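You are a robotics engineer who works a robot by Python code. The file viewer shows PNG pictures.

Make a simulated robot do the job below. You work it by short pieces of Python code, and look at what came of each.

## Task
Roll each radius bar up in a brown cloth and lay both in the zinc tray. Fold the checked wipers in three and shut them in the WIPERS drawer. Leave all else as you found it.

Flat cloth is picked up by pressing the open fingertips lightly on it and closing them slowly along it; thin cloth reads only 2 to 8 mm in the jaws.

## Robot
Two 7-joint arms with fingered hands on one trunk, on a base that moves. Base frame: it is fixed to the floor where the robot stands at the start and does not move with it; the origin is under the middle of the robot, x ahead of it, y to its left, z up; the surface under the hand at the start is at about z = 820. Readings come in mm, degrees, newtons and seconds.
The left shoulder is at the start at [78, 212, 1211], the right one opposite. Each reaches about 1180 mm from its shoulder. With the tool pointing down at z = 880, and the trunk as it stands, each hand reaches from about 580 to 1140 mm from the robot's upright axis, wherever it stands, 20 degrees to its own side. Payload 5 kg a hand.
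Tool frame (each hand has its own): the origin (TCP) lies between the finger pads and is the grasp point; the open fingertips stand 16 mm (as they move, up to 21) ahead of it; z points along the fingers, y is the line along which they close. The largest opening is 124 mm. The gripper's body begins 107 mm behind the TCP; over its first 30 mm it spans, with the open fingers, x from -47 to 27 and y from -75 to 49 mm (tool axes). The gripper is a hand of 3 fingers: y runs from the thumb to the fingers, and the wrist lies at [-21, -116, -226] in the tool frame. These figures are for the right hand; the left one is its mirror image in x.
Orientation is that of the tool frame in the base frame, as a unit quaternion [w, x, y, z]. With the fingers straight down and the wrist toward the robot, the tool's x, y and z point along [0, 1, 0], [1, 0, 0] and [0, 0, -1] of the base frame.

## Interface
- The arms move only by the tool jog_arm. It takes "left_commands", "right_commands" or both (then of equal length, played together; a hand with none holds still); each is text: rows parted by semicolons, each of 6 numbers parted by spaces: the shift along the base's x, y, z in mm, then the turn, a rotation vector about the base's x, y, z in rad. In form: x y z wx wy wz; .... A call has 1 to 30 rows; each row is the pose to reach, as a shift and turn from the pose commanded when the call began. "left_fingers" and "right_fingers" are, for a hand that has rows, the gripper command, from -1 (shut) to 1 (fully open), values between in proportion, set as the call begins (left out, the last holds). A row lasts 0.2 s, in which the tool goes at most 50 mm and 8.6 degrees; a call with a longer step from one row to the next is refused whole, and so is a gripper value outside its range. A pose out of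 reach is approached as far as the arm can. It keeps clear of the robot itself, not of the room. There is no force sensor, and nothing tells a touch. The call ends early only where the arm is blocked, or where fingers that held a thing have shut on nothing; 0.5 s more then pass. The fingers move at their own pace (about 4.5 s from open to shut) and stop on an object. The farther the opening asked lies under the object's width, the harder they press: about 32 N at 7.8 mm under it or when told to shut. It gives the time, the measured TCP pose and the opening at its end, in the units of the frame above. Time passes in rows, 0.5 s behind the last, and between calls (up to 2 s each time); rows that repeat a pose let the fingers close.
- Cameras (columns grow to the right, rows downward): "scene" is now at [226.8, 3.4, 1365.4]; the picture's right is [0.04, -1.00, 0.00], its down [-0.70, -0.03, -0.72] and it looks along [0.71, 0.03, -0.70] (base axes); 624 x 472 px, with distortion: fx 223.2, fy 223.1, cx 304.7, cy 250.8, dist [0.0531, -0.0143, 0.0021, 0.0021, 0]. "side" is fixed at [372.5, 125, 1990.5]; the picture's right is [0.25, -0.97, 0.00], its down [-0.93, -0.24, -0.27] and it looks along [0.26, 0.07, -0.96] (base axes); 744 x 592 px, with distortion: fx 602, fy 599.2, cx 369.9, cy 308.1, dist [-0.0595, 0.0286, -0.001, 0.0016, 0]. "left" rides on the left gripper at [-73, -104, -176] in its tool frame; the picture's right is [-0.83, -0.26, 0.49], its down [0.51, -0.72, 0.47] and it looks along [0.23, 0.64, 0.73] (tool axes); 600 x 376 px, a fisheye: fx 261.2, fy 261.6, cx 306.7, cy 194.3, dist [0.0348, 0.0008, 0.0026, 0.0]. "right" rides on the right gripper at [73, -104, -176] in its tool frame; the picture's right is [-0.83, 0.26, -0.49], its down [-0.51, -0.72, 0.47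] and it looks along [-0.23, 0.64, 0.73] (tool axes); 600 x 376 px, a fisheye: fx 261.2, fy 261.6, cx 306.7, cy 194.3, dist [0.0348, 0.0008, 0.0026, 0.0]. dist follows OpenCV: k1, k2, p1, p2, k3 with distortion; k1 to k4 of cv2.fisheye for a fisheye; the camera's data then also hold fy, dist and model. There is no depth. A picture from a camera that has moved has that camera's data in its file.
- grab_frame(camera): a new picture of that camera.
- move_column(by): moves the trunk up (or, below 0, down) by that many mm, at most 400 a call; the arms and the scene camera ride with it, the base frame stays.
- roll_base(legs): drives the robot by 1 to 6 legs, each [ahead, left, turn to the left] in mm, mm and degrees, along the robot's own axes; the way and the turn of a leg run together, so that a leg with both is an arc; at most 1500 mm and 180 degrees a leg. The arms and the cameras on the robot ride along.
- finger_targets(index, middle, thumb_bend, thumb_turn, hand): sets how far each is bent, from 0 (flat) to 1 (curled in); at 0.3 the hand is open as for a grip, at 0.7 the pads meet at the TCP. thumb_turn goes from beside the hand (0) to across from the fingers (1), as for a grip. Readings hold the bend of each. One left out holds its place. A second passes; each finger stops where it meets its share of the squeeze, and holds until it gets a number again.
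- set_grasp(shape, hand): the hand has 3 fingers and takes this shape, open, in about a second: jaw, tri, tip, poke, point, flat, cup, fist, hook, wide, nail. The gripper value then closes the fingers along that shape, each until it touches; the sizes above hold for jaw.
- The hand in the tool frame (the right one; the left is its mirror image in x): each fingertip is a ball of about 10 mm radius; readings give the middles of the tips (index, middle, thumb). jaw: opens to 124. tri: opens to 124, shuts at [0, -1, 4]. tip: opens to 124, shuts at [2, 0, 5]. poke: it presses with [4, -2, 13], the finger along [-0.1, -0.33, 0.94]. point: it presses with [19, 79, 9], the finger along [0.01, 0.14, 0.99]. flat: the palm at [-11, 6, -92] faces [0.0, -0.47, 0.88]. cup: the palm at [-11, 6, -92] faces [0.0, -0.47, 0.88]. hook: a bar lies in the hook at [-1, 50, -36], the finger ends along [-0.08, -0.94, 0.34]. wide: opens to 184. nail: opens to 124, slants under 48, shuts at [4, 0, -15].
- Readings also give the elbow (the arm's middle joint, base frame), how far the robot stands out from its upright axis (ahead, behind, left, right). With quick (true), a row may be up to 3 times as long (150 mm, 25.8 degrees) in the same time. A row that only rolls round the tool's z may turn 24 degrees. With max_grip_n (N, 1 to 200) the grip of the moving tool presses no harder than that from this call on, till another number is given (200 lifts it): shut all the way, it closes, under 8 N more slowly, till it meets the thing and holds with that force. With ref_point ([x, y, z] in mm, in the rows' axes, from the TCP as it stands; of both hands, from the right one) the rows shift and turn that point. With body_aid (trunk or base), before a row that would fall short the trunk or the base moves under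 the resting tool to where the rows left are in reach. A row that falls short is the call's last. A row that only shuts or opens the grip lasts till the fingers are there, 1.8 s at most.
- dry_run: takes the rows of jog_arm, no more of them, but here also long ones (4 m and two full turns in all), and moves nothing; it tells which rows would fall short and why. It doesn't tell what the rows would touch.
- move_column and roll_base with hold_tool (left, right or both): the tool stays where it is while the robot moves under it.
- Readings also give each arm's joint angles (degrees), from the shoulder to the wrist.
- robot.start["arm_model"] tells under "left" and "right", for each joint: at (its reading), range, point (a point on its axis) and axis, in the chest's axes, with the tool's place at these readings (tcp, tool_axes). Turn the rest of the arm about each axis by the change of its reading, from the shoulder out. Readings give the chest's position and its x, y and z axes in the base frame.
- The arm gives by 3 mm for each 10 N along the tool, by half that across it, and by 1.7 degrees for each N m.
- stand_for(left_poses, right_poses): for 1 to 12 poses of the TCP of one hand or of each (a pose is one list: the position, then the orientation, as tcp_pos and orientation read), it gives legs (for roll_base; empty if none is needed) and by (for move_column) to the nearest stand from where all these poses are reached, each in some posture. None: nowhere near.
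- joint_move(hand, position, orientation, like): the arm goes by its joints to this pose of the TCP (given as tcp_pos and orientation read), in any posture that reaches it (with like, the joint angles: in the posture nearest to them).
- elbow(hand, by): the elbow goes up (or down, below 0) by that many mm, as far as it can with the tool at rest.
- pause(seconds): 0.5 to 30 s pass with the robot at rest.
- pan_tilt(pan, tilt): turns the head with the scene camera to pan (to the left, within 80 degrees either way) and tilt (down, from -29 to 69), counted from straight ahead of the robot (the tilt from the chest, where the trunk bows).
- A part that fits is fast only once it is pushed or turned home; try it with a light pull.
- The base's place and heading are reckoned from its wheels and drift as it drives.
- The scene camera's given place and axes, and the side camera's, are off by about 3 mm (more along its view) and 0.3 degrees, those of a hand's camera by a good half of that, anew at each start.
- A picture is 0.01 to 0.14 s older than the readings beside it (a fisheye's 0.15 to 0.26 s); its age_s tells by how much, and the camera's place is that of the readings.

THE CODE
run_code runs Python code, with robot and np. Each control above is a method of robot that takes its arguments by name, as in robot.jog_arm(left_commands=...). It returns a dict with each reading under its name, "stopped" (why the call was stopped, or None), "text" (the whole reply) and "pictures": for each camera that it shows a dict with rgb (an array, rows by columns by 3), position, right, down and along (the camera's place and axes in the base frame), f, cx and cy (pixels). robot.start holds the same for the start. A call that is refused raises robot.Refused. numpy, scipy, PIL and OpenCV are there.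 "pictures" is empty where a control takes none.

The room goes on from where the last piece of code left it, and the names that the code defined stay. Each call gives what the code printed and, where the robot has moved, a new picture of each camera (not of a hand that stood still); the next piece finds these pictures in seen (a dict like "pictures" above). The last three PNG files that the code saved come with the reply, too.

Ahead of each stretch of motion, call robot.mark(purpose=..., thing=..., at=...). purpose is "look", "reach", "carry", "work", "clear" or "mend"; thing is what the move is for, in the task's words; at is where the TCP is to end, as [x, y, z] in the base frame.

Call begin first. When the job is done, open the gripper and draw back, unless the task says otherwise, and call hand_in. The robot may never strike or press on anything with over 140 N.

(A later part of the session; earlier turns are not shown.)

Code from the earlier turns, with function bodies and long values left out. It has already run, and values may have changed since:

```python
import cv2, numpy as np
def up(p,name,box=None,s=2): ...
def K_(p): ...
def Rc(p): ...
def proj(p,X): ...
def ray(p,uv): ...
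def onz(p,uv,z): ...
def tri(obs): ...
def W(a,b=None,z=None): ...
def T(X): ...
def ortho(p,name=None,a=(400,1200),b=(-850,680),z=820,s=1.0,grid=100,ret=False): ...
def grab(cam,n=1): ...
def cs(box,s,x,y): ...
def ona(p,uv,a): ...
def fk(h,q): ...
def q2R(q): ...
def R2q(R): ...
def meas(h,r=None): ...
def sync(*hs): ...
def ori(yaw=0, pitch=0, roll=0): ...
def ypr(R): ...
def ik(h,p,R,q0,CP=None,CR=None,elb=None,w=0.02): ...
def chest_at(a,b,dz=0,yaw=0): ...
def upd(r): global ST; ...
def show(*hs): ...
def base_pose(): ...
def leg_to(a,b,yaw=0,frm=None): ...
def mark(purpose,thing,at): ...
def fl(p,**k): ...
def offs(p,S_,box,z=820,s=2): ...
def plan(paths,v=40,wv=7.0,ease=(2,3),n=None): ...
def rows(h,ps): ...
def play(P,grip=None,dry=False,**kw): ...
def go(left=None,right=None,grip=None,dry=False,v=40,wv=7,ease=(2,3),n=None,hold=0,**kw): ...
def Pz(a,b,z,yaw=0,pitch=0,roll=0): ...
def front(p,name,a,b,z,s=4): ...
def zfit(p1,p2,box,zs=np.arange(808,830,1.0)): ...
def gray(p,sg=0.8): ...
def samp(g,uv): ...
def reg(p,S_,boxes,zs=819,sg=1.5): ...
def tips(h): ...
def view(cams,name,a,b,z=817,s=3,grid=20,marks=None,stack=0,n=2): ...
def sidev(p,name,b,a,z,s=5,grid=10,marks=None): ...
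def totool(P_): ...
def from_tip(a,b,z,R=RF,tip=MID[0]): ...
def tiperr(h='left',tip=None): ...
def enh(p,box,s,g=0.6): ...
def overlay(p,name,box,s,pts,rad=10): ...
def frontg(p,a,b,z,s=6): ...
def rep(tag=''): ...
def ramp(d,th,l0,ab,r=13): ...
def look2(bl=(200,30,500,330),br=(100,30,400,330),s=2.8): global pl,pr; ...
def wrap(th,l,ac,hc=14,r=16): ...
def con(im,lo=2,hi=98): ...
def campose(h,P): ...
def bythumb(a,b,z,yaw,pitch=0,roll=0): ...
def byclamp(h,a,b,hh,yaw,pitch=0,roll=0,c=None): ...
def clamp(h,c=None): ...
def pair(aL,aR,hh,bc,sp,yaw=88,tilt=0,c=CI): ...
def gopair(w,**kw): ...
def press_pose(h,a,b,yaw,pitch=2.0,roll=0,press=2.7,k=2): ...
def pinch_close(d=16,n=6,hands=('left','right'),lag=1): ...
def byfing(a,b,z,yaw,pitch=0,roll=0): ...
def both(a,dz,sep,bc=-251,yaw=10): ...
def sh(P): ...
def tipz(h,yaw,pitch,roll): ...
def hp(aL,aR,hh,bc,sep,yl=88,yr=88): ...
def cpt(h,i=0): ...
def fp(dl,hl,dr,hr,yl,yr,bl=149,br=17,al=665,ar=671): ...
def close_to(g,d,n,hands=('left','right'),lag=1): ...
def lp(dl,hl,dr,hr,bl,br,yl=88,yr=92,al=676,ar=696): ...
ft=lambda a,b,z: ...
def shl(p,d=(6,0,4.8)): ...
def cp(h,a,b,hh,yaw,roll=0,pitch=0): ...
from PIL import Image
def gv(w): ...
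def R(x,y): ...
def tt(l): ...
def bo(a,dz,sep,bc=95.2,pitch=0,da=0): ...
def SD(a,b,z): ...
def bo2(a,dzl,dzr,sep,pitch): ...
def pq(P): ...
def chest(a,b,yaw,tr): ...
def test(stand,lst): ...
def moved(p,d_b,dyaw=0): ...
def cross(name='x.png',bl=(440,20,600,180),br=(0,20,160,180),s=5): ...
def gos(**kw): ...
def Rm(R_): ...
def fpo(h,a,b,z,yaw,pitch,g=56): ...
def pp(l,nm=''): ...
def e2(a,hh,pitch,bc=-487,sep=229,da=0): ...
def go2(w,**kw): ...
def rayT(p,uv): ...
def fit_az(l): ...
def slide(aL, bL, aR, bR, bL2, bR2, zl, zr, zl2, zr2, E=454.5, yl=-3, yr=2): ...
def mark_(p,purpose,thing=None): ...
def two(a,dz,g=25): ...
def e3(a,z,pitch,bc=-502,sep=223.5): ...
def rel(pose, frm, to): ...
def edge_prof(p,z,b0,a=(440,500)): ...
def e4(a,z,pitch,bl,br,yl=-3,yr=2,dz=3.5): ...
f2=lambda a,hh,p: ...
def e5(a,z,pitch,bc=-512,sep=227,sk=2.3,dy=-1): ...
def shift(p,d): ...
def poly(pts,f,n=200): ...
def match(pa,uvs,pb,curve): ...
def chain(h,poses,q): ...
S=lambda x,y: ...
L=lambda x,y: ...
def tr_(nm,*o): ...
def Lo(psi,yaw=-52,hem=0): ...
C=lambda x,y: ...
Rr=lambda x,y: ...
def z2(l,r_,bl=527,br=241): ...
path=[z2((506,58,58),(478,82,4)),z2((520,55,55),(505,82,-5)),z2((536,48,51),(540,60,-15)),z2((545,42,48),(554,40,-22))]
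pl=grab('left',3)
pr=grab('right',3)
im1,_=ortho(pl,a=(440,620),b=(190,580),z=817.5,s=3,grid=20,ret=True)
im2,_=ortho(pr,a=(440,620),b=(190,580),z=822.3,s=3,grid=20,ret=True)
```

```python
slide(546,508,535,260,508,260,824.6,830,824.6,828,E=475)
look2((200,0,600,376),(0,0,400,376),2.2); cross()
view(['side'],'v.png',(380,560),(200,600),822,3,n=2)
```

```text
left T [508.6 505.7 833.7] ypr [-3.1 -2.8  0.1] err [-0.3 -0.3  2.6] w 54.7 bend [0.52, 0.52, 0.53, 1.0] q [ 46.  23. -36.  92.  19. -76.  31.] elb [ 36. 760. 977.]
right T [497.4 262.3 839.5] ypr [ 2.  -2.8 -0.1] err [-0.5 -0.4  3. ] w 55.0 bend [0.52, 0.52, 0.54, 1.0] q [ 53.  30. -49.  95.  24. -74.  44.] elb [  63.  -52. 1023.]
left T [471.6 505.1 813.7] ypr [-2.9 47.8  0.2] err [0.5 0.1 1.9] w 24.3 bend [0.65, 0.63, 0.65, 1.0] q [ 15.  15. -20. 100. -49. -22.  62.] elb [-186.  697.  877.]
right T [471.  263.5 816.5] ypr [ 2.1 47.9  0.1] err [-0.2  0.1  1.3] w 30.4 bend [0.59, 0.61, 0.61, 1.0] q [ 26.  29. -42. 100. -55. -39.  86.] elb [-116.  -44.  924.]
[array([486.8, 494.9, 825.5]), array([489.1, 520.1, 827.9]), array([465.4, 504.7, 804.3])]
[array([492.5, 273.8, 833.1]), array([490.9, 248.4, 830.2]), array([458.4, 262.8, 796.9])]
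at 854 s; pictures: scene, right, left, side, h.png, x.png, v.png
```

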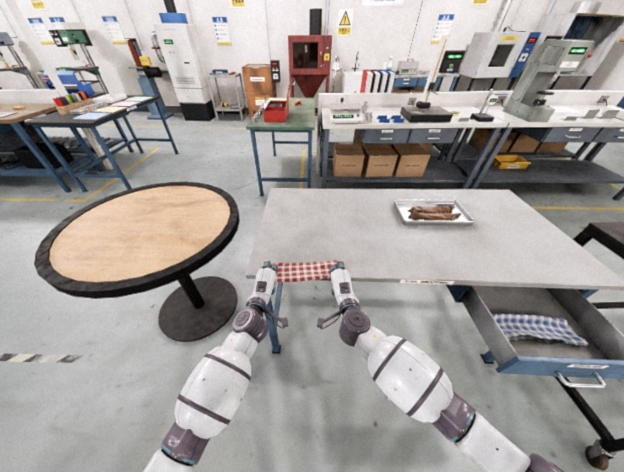

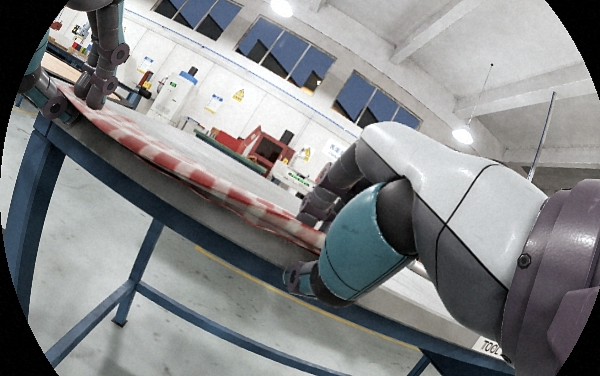

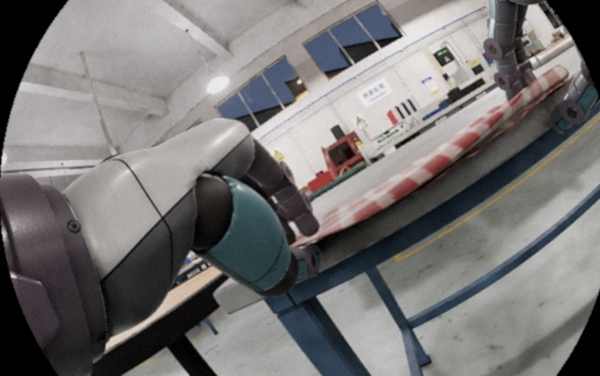

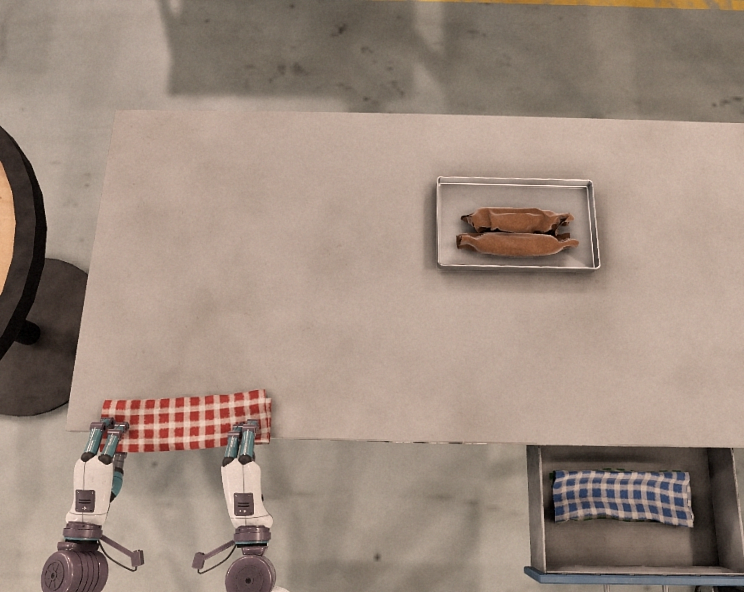

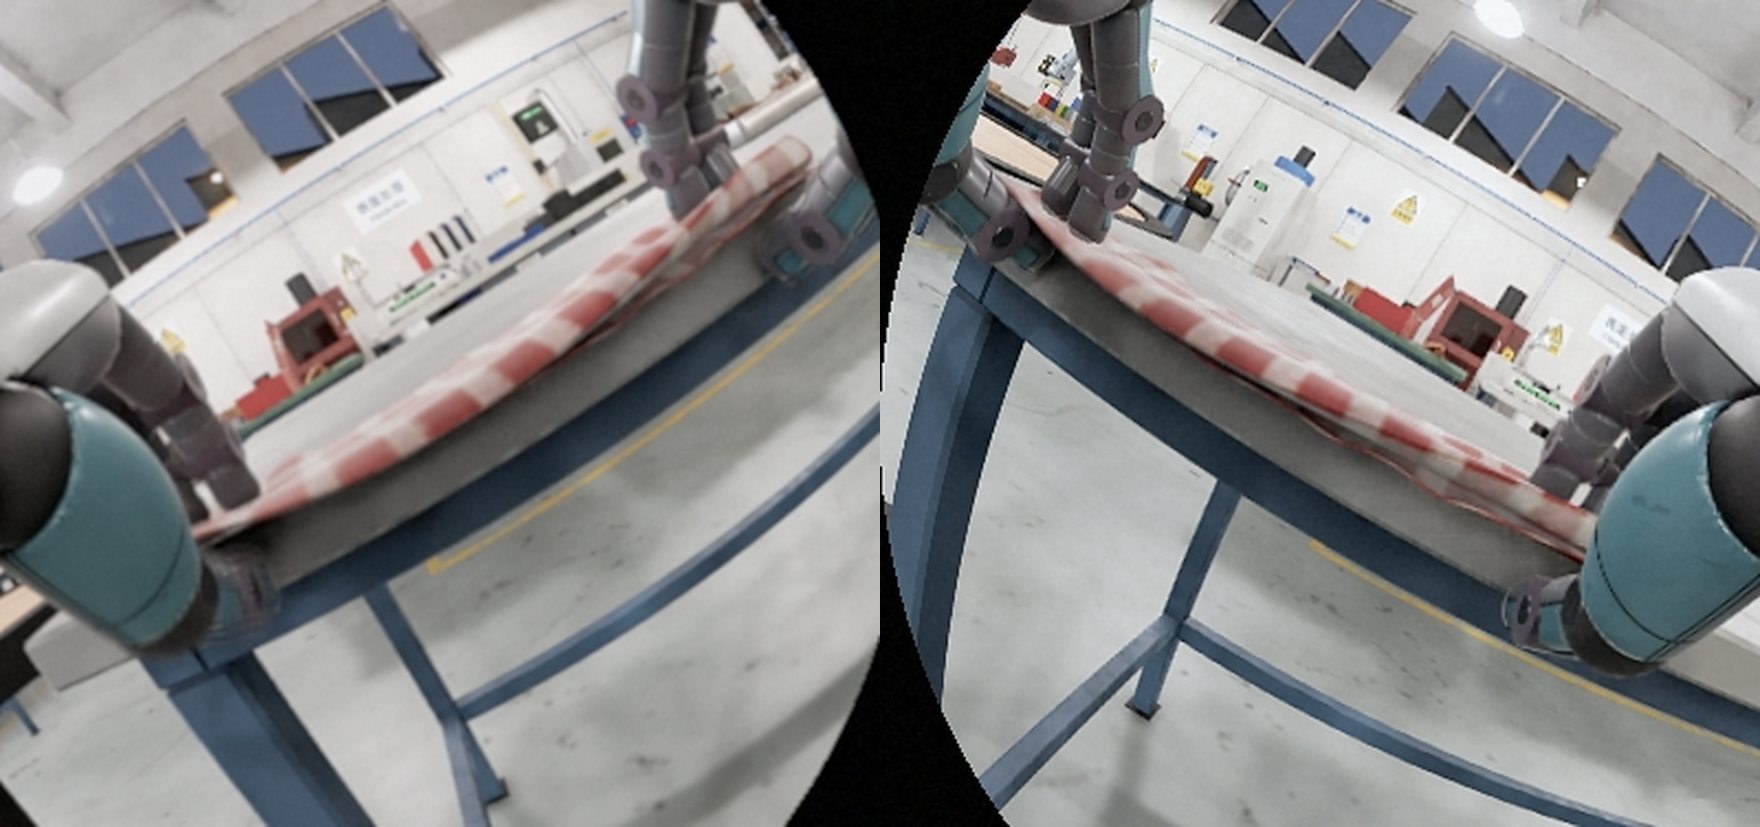

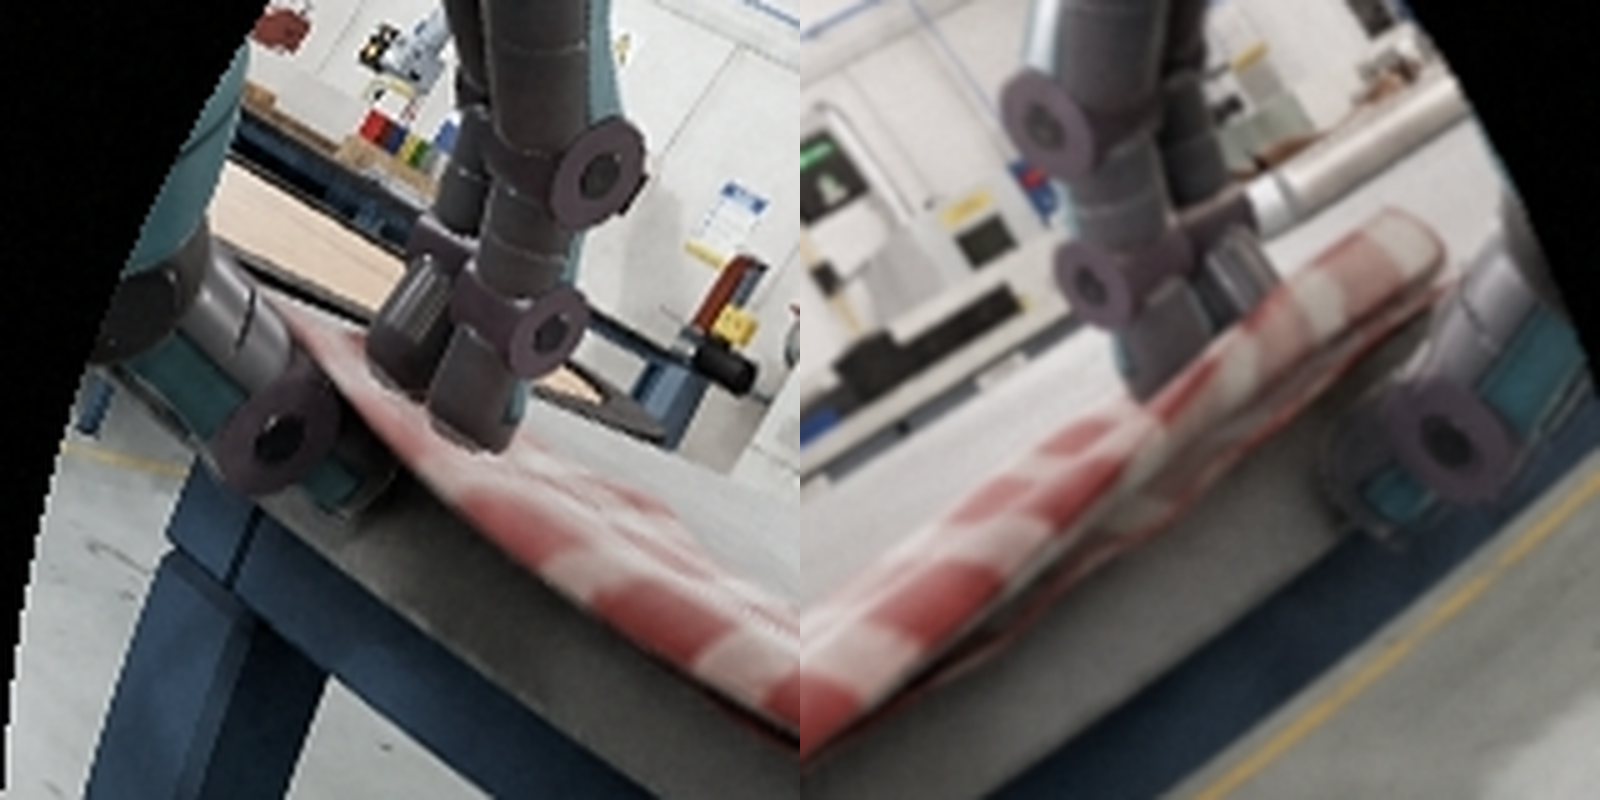

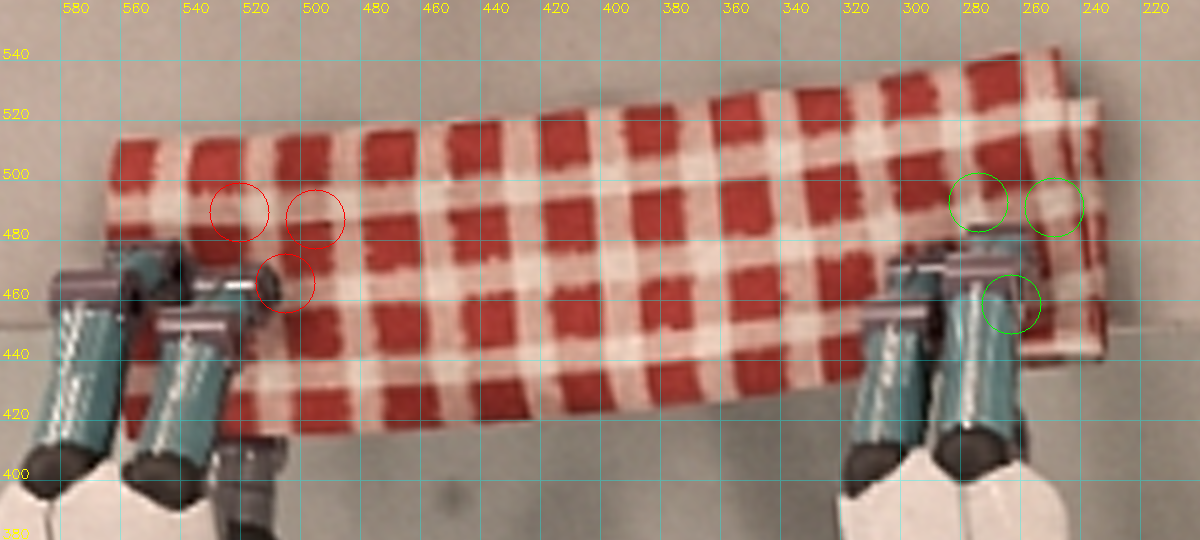

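```python
def e6(aL,aR,z,p): return Pz(aL,505,z,-3,p,0),Pz(aR,263.5,z+3,2,p,0)
mark_(e6(464,460,823,48)[0][0],'reach')
go2([e6(468,465,815.5,48),e6(464,460,822,48)],grip={'left':-1,'right':-1},n=5,hold=2,ease=(1,1))
show()
mark_(e6(455,445,852,44)[0][0],'carry')
go2([e6(458,446,852,44)],v=15,ease=(2,2))
show()
look2((200,0,600,376),(0,0,400,376),2.2); cross()
view(['side'],'v.png',(380,560),(200,600),830,3,n=2)
```

```text
STOPPED: stopped in row 7 (left hand): the held thing left the tool; the commanded pose is now the measured one
time_s: 856.0
left_tcp_pos: [338.5, 596.0, 823.4]
left_orientation: [0.261, 0.587, 0.7, 0.312]
left_gripper_width: 0.0
left_shape: jaw
left_bend: [0.66, 0.68, 0.7, 1.0]
left_fingertips: [[-8.6, 12.0, 6.1], [15.5, 12.2, 5.4], [0.6, -9.9, 5.3]]
left_joint angles: [14.7, 15.4, -20.8, 102.0, -47.7, -22.8, 61.6]
left_elbow: [-344.0, 642.0, 877.9]
right_tcp_pos: [388.7, 360.5, 826.1]
right_orientation: [0.246, 0.556, 0.725, 0.323]
right_gripper_width: 4.5
right_shape: jaw
right_bend: [0.66, 0.67, 0.7, 1.0]
right_fingertips: [[7.1, 16.2, 5.0], [-15.9, 16.1, 4.2], [0.2, -2.5, 2.0]]
right_joint angles: [24.6, 29.5, -41.4, 102.7, -54.1, -40.2, 84.5]
right_elbow: [-109.0, -76.0, 925.0]
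left joints allow a turn about the tool's z of: [120.0, -190.0]
right joints allow a turn about the tool's z of: [180.0, -120.0]
trunk travel left (down, up): [-526.0, 37.0]
robot x, y, heading: [-332.9, 309.2, 13.2]
stands out: [750.0, 260.0, 410.0, 520.0]
chest position: [-318.9, 313.0, 1347.7]
chest axes: [[0.9404, 0.2188, -0.2602], [-0.2266, 0.974, 0.0], [0.2534, 0.059, 0.9656]]
head pan, tilt: [0.0, 44.0]
stopped in row 7 (left hand): the held thing left the tool; the commanded pose is now the measured one
!! stopped
left T [463.9 504.6 823.4] ypr [-2.9 48.   0.1] err [0. 0. 0.] w 0.0 bend [0.66, 0.68, 0.7, 1.0] q [ 15.  15. -21. 102. -48. -23.  62.] elb [-191.  703.  878.]
right T [459.8 263.8 826.1] ypr [ 2.1 47.9  0.1] err [0. 0. 0.] w 4.5 bend [0.66, 0.67, 0.7, 1.0] q [ 25.  30. -41. 103. -54. -40.  84.] elb [-123.  -50.  925.]
left T [458.3 505.2 851.9] ypr [-2.8 44.3 -0.2] err [ 0.3  0.2 -0.1] w 0.0 bend [0.66, 0.7, 0.7, 1.0] q [ 17.  21. -25. 107. -36. -32.  56.] elb [-171.  745.  892.]
right T [446.3 263.4 854.7] ypr [ 2.  44.   0.2] err [ 0.3 -0.1 -0.3] w 4.8 bend [0.66, 0.68, 0.7, 1.0] q [ 26.  32. -42. 109. -42. -45.  76.] elb [-116.  -70.  937.]
at 857 s; pictures: scene, right, left, side, h.png, x.png, v.png
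```

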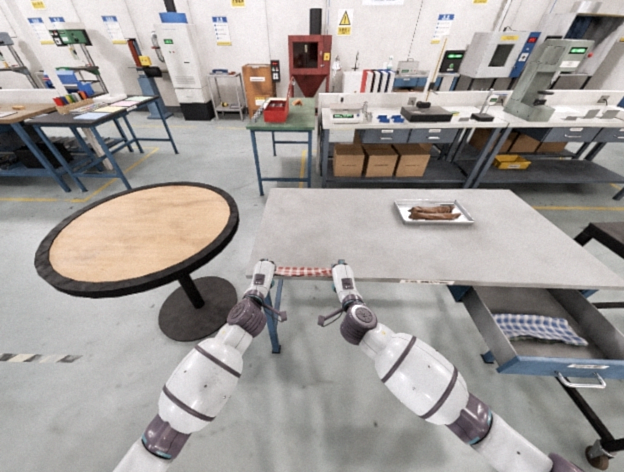

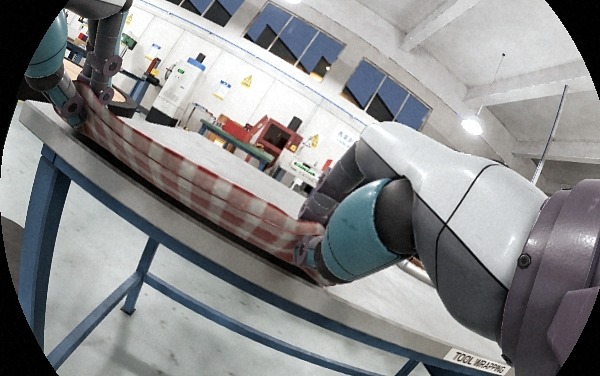

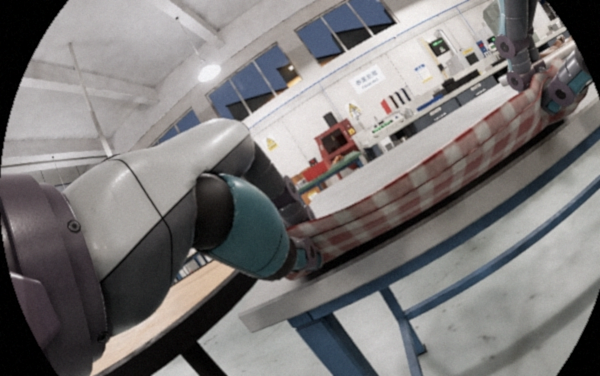

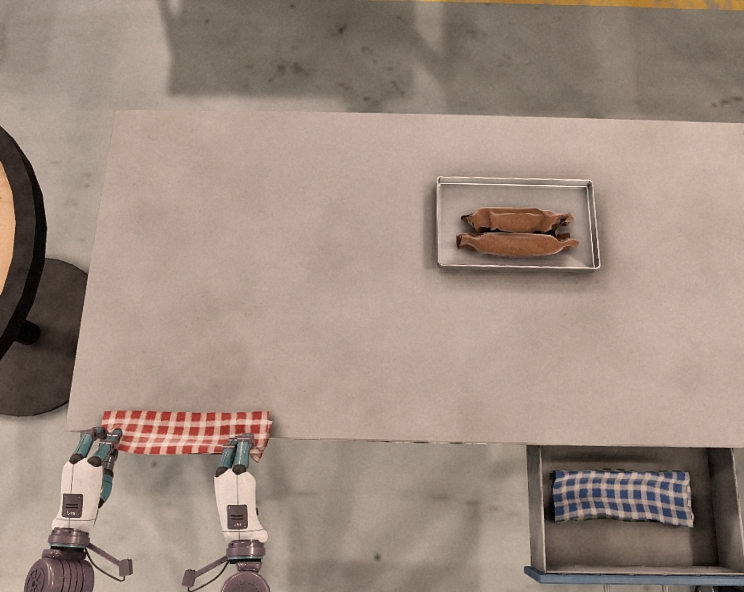

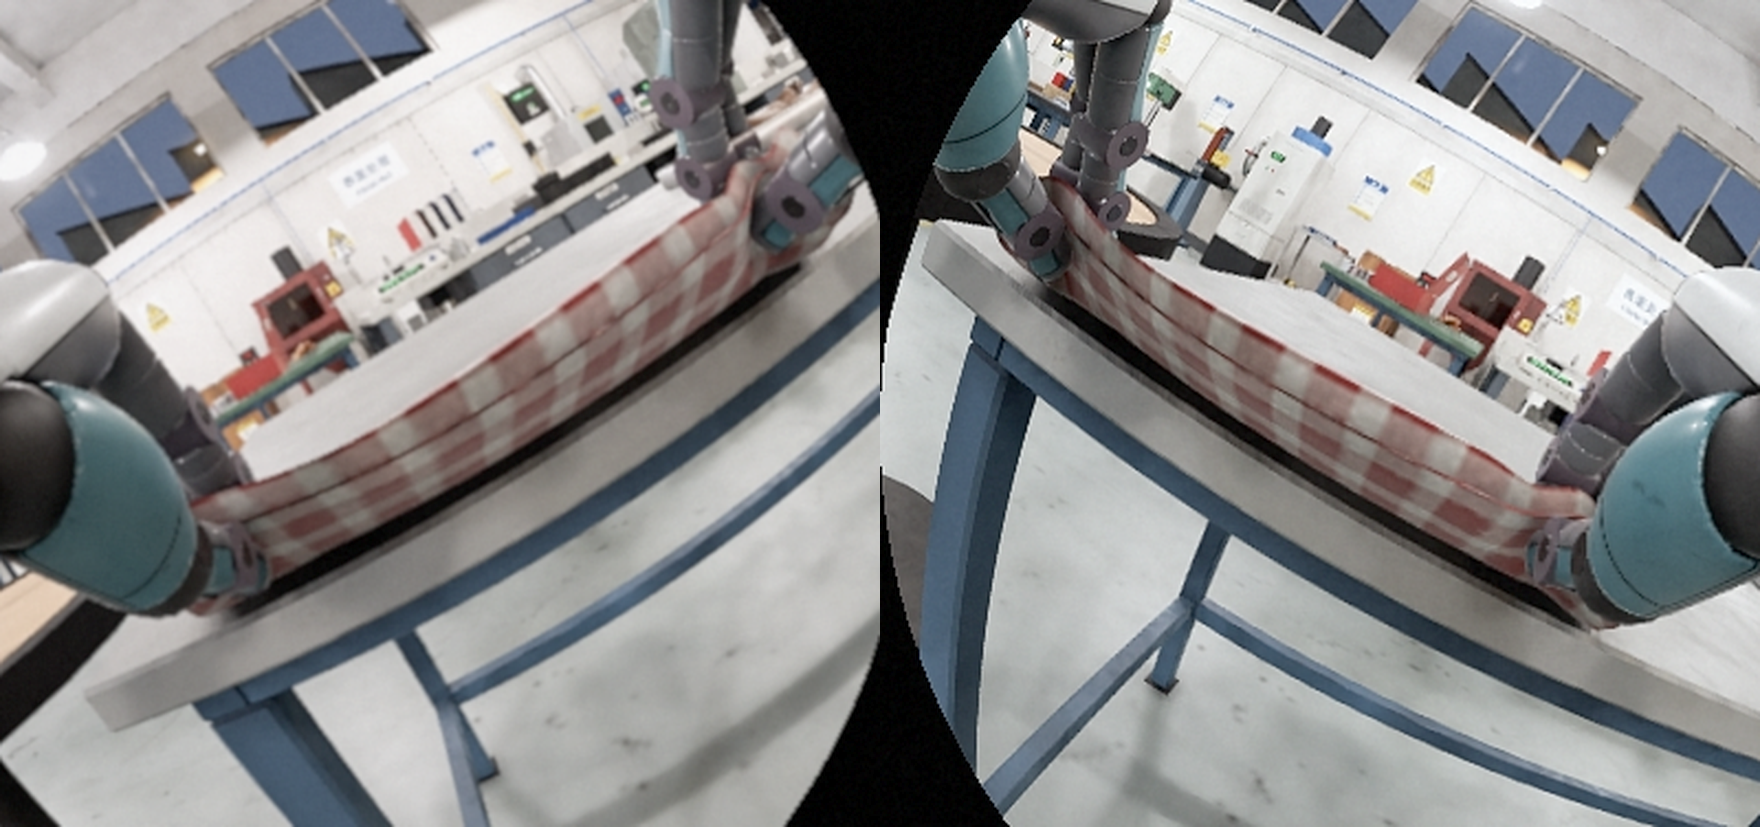

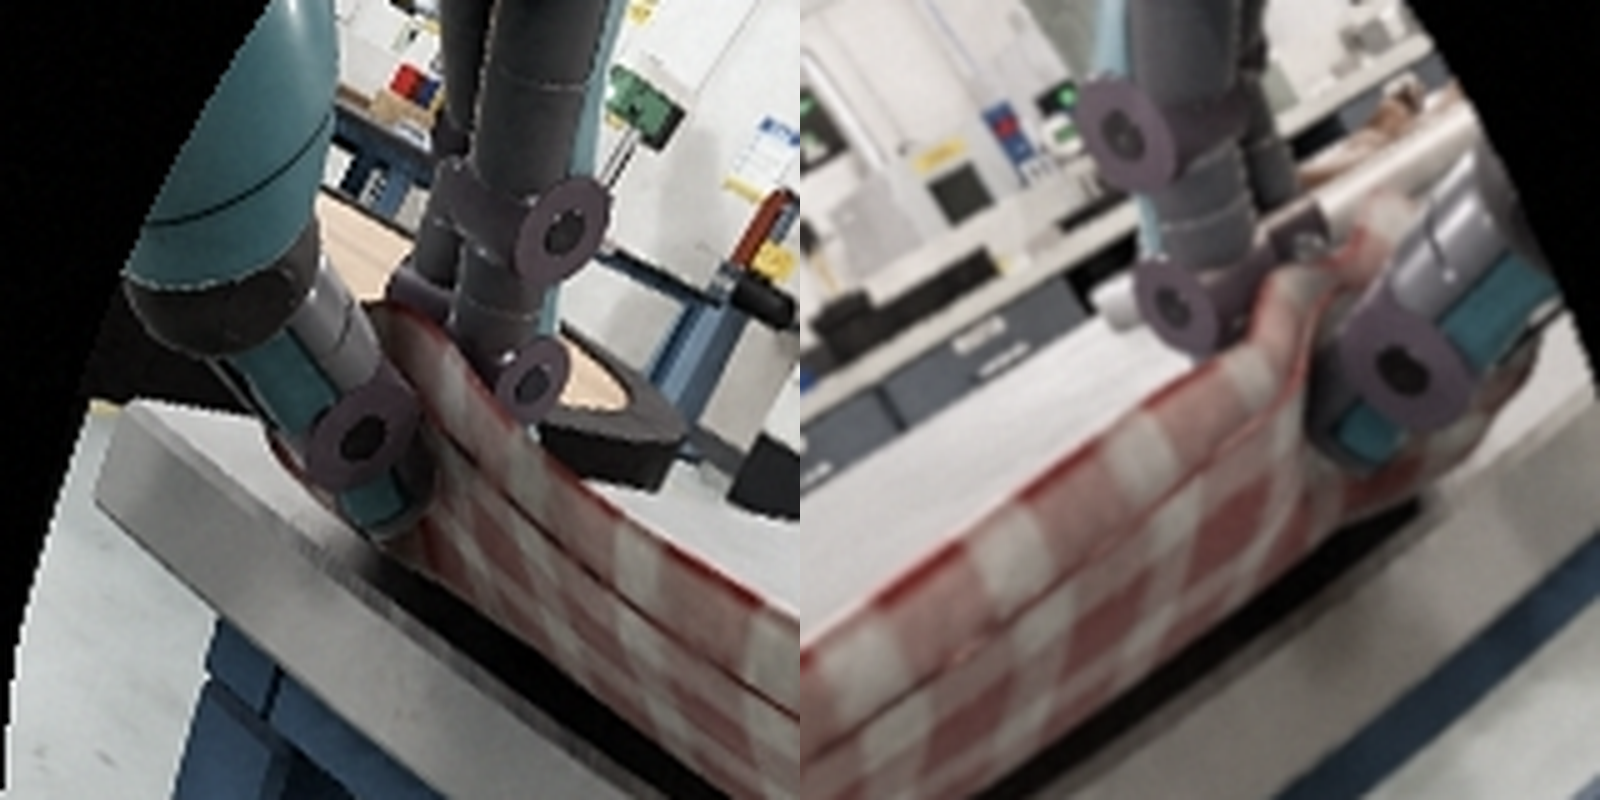

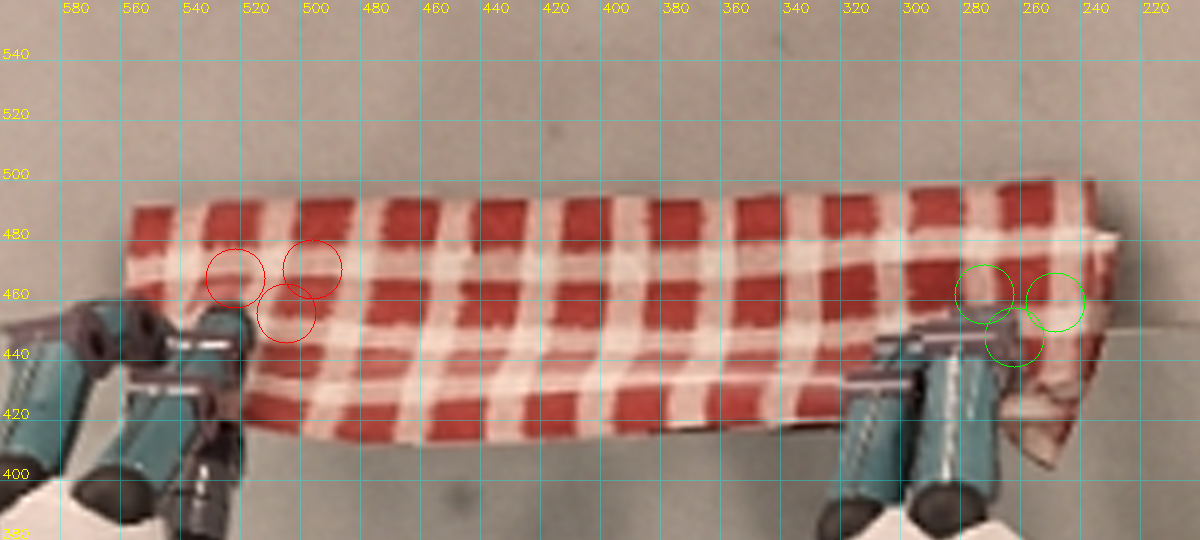

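```python
mark_(W(360,-400,700),'carry')
go2([e6(432,424,874,40),e6(408,404,882,34)],v=16,wv=4,ease=(2,3))
show()
r=upd(robot.roll_base(legs=[leg_to(-268,-530,0)])); sync(); print(base_pose())
show()
pl=grab('left',3);pr=grab('right',3)
Image.fromarray(np.concatenate([enh(pl,(220,40,600,376),2.6,.6),enh(pr,(0,40,380,376),2.6,.6)],1)).save('h.png')
pc=grab('scene',3)
im1,_=ortho(pl,a=(400,520),b=(-820,-150),z=817.5,s=2.5,grid=20,ret=True);im2,_=ortho(pr,a=(400,520),b=(-820,-150),z=822.3,s=2.5,grid=20,ret=True)
im3,_=ortho(pc,a=(160,520),b=(-820,-150),z=745,s=2.5,grid=20,ret=True)
Image.fromarray(np.vstack([im1,im2,im3])).save('v.png')
```

```text
left T [408.  504.7 882. ] ypr [-2.9 33.9  0.1] err [-0.  -0.3 -0. ] w 0.0 bend [0.66, 0.7, 0.7, 1.0] q [ 19.  28. -30. 118. -20. -50.  48.] elb [-160.  798.  916.]
right T [404.1 264.  884.5] ypr [ 2.  34.2  0.1] err [ 0.1  0.5 -0.5] w 4.8 bend [0.66, 0.68, 0.7, 1.0] q [ 28.  37. -44. 119. -24. -57.  65.] elb [-104. -101.  962.]
(np.float64(-267.1746034479071), np.float64(-521.5665070462765), -0.1999999999999993)
left T [ 399.3 -397.2  881.7] ypr [-3.1 33.8  0.1] err [0. 0. 0.] w 0.0 bend [0.66, 0.7, 0.7, 1.0] q [ 19.  28. -30. 118. -20. -50.  48.] elb [-166. -101.  916.]
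right T [ 393.7 -638.7  884.7] ypr [ 1.8 34.2  0.2] err [0. 0. 0.] w 4.8 bend [0.66, 0.68, 0.7, 1.0] q [ 28.  37. -44. 119. -24. -57.  65.] elb [ -116. -1001.   962.]
at 868 s; pictures: scene, right, left, side, h.png, v.png
```

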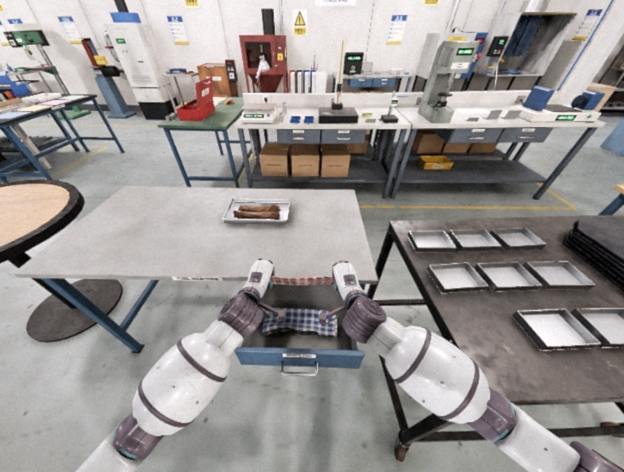

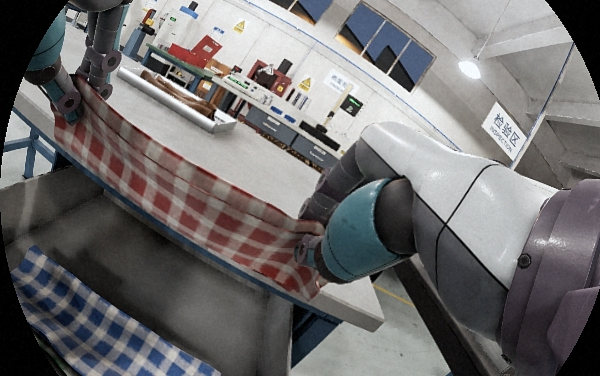

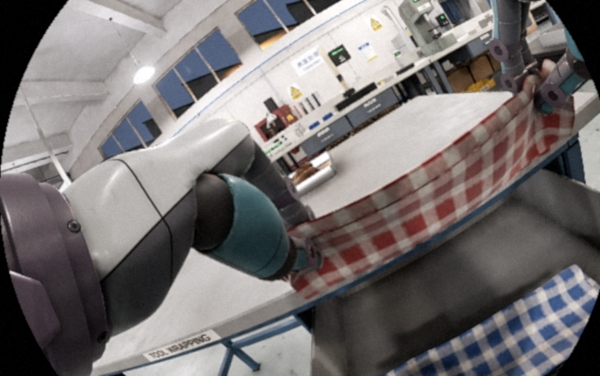

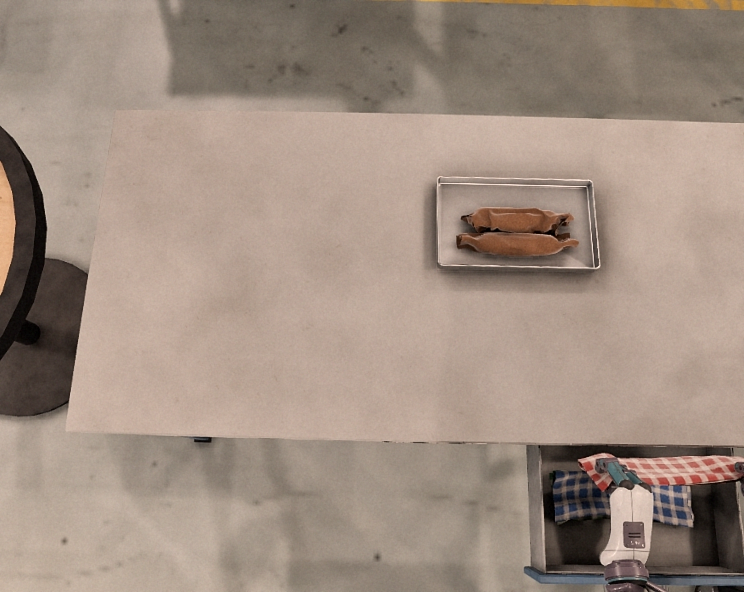

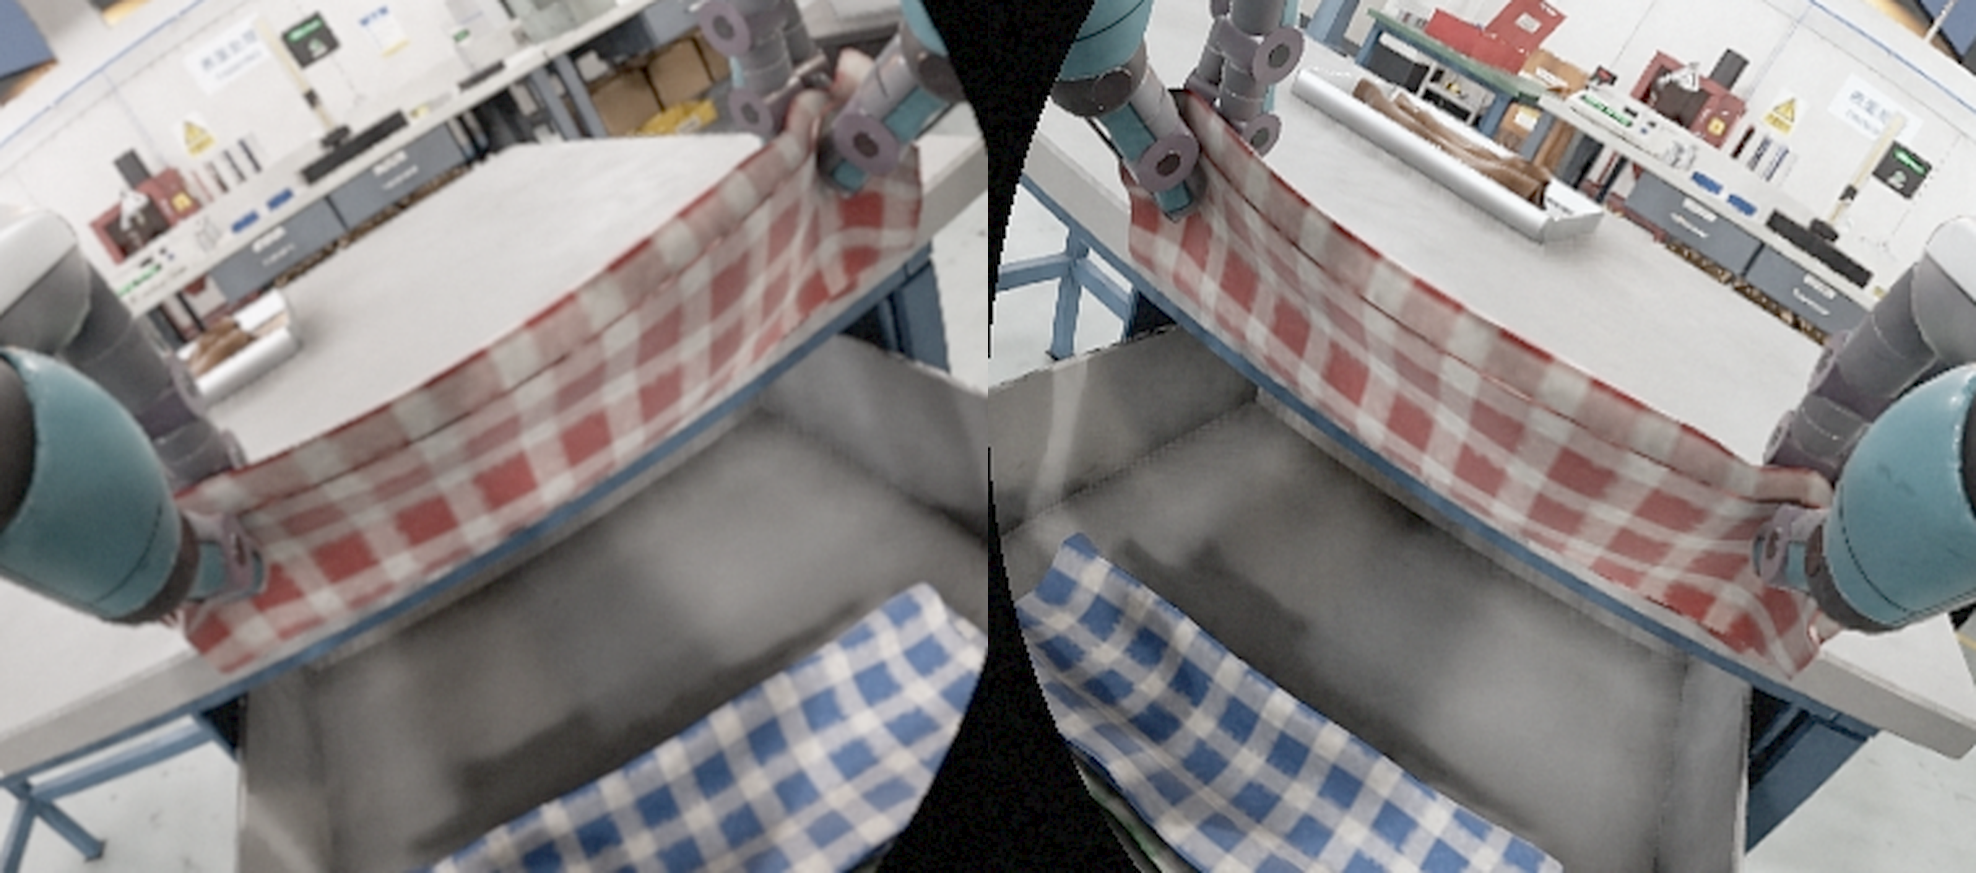

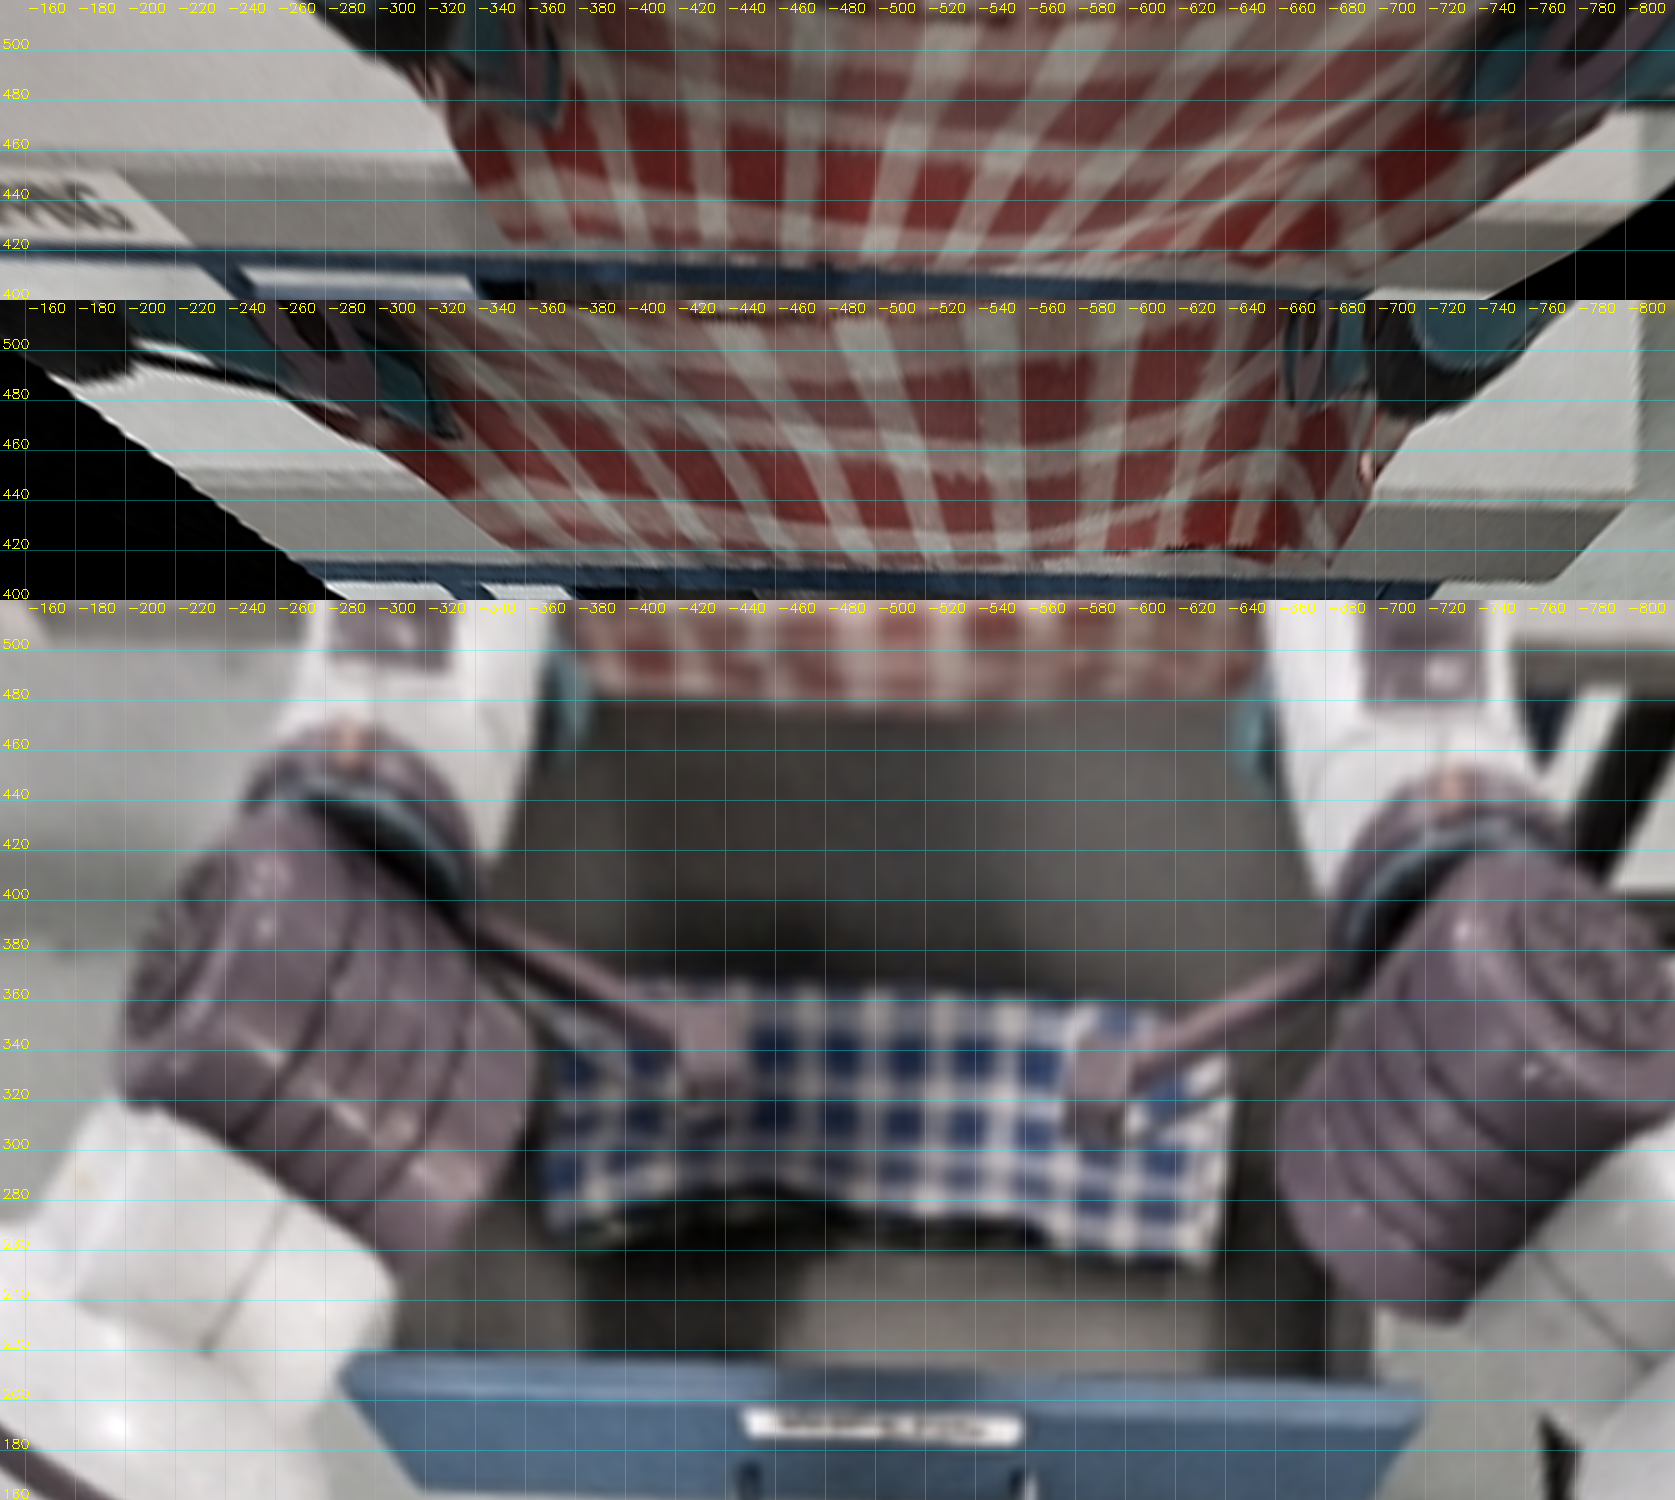

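```python
L=lambda x,y:(220+x/2.6-.3,40+y/2.6-.3); Rr=lambda x,y:((x-988)/2.6-.3,40+y/2.6-.3)
pl2=shift(pl,(2,0,2.4)); pr2=shift(pr,(-2,0,-2.4))
tr_('LL',(pl2,L(222,672)),(pr2,Rr(1128,250)));tr_('LR',(pl2,L(915,245)),(pr2,Rr(1790,678)))
tr_('blue FL',(pl2,L(418,870)),(pr2,Rr(1078,533)));tr_('blue FR',(pl2,L(925,583)),(pr2,Rr(1560,865)))
```

```text
LL [ 413.7 -358.4  827.5] [[1.1, 2.0], [1.2, -1.8]]
LR [ 392.  -671.   834.5] [[-0.1, -0.2], [-0.1, 0.2]]
blue FL [ 388.1 -374.4  694.9] [[0.3, 0.4], [0.2, -0.5]]
blue FR [ 386.2 -647.9  673.7] [[-0.5, -1.0], [-0.6, 0.9]]
at 868 s; pictures: none, as the robot has not moved
```

```python
e7=lambda a,z,p,bc=-506: e5(a,z,p,bc=bc,sep=241,sk=4,dy=-1.5)
mark_(e7(348,708,25)[0][0],'carry')
go2([e7(390,825,36,-509),e7(391,785,37),e7(398,758,38),e7(396,742,38),e7(383,730,35),e7(365,721,30),e7(348,708,25)],v=16,wv=4,ease=(2,2))
show()
pl=grab('left',3);pr=grab('right',3)
Image.fromarray(np.concatenate([enh(pl,(220,40,600,350),2.6,.5),enh(pr,(0,40,380,350),2.6,.5)],1)).save('h.png')
Image.fromarray(enh(grab('side',4),(520,440,744,592),5,.6)).save('s.png')
```

```text
left T [ 352.2 -386.4  706.5] ypr [-4.7 25.1  0.2] err [ 0.2 -0.9  0.5] w 0.0 bend [0.66, 0.71, 0.7, 1.0] q [ 13.  27. -31. 105. -23. -39.  53.] elb [-215. -108.  908.]
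right T [ 343.9 -626.8  709.8] ypr [ 0.4 24.9  0.1] err [-0.1 -0.3 -0.2] w 4.8 bend [0.66, 0.68, 0.7, 1.0] q [ 22.  32. -48. 106. -30. -51.  71.] elb [-159. -966.  929.]
at 872 s; pictures: scene, right, left, side, h.png, s.png
```

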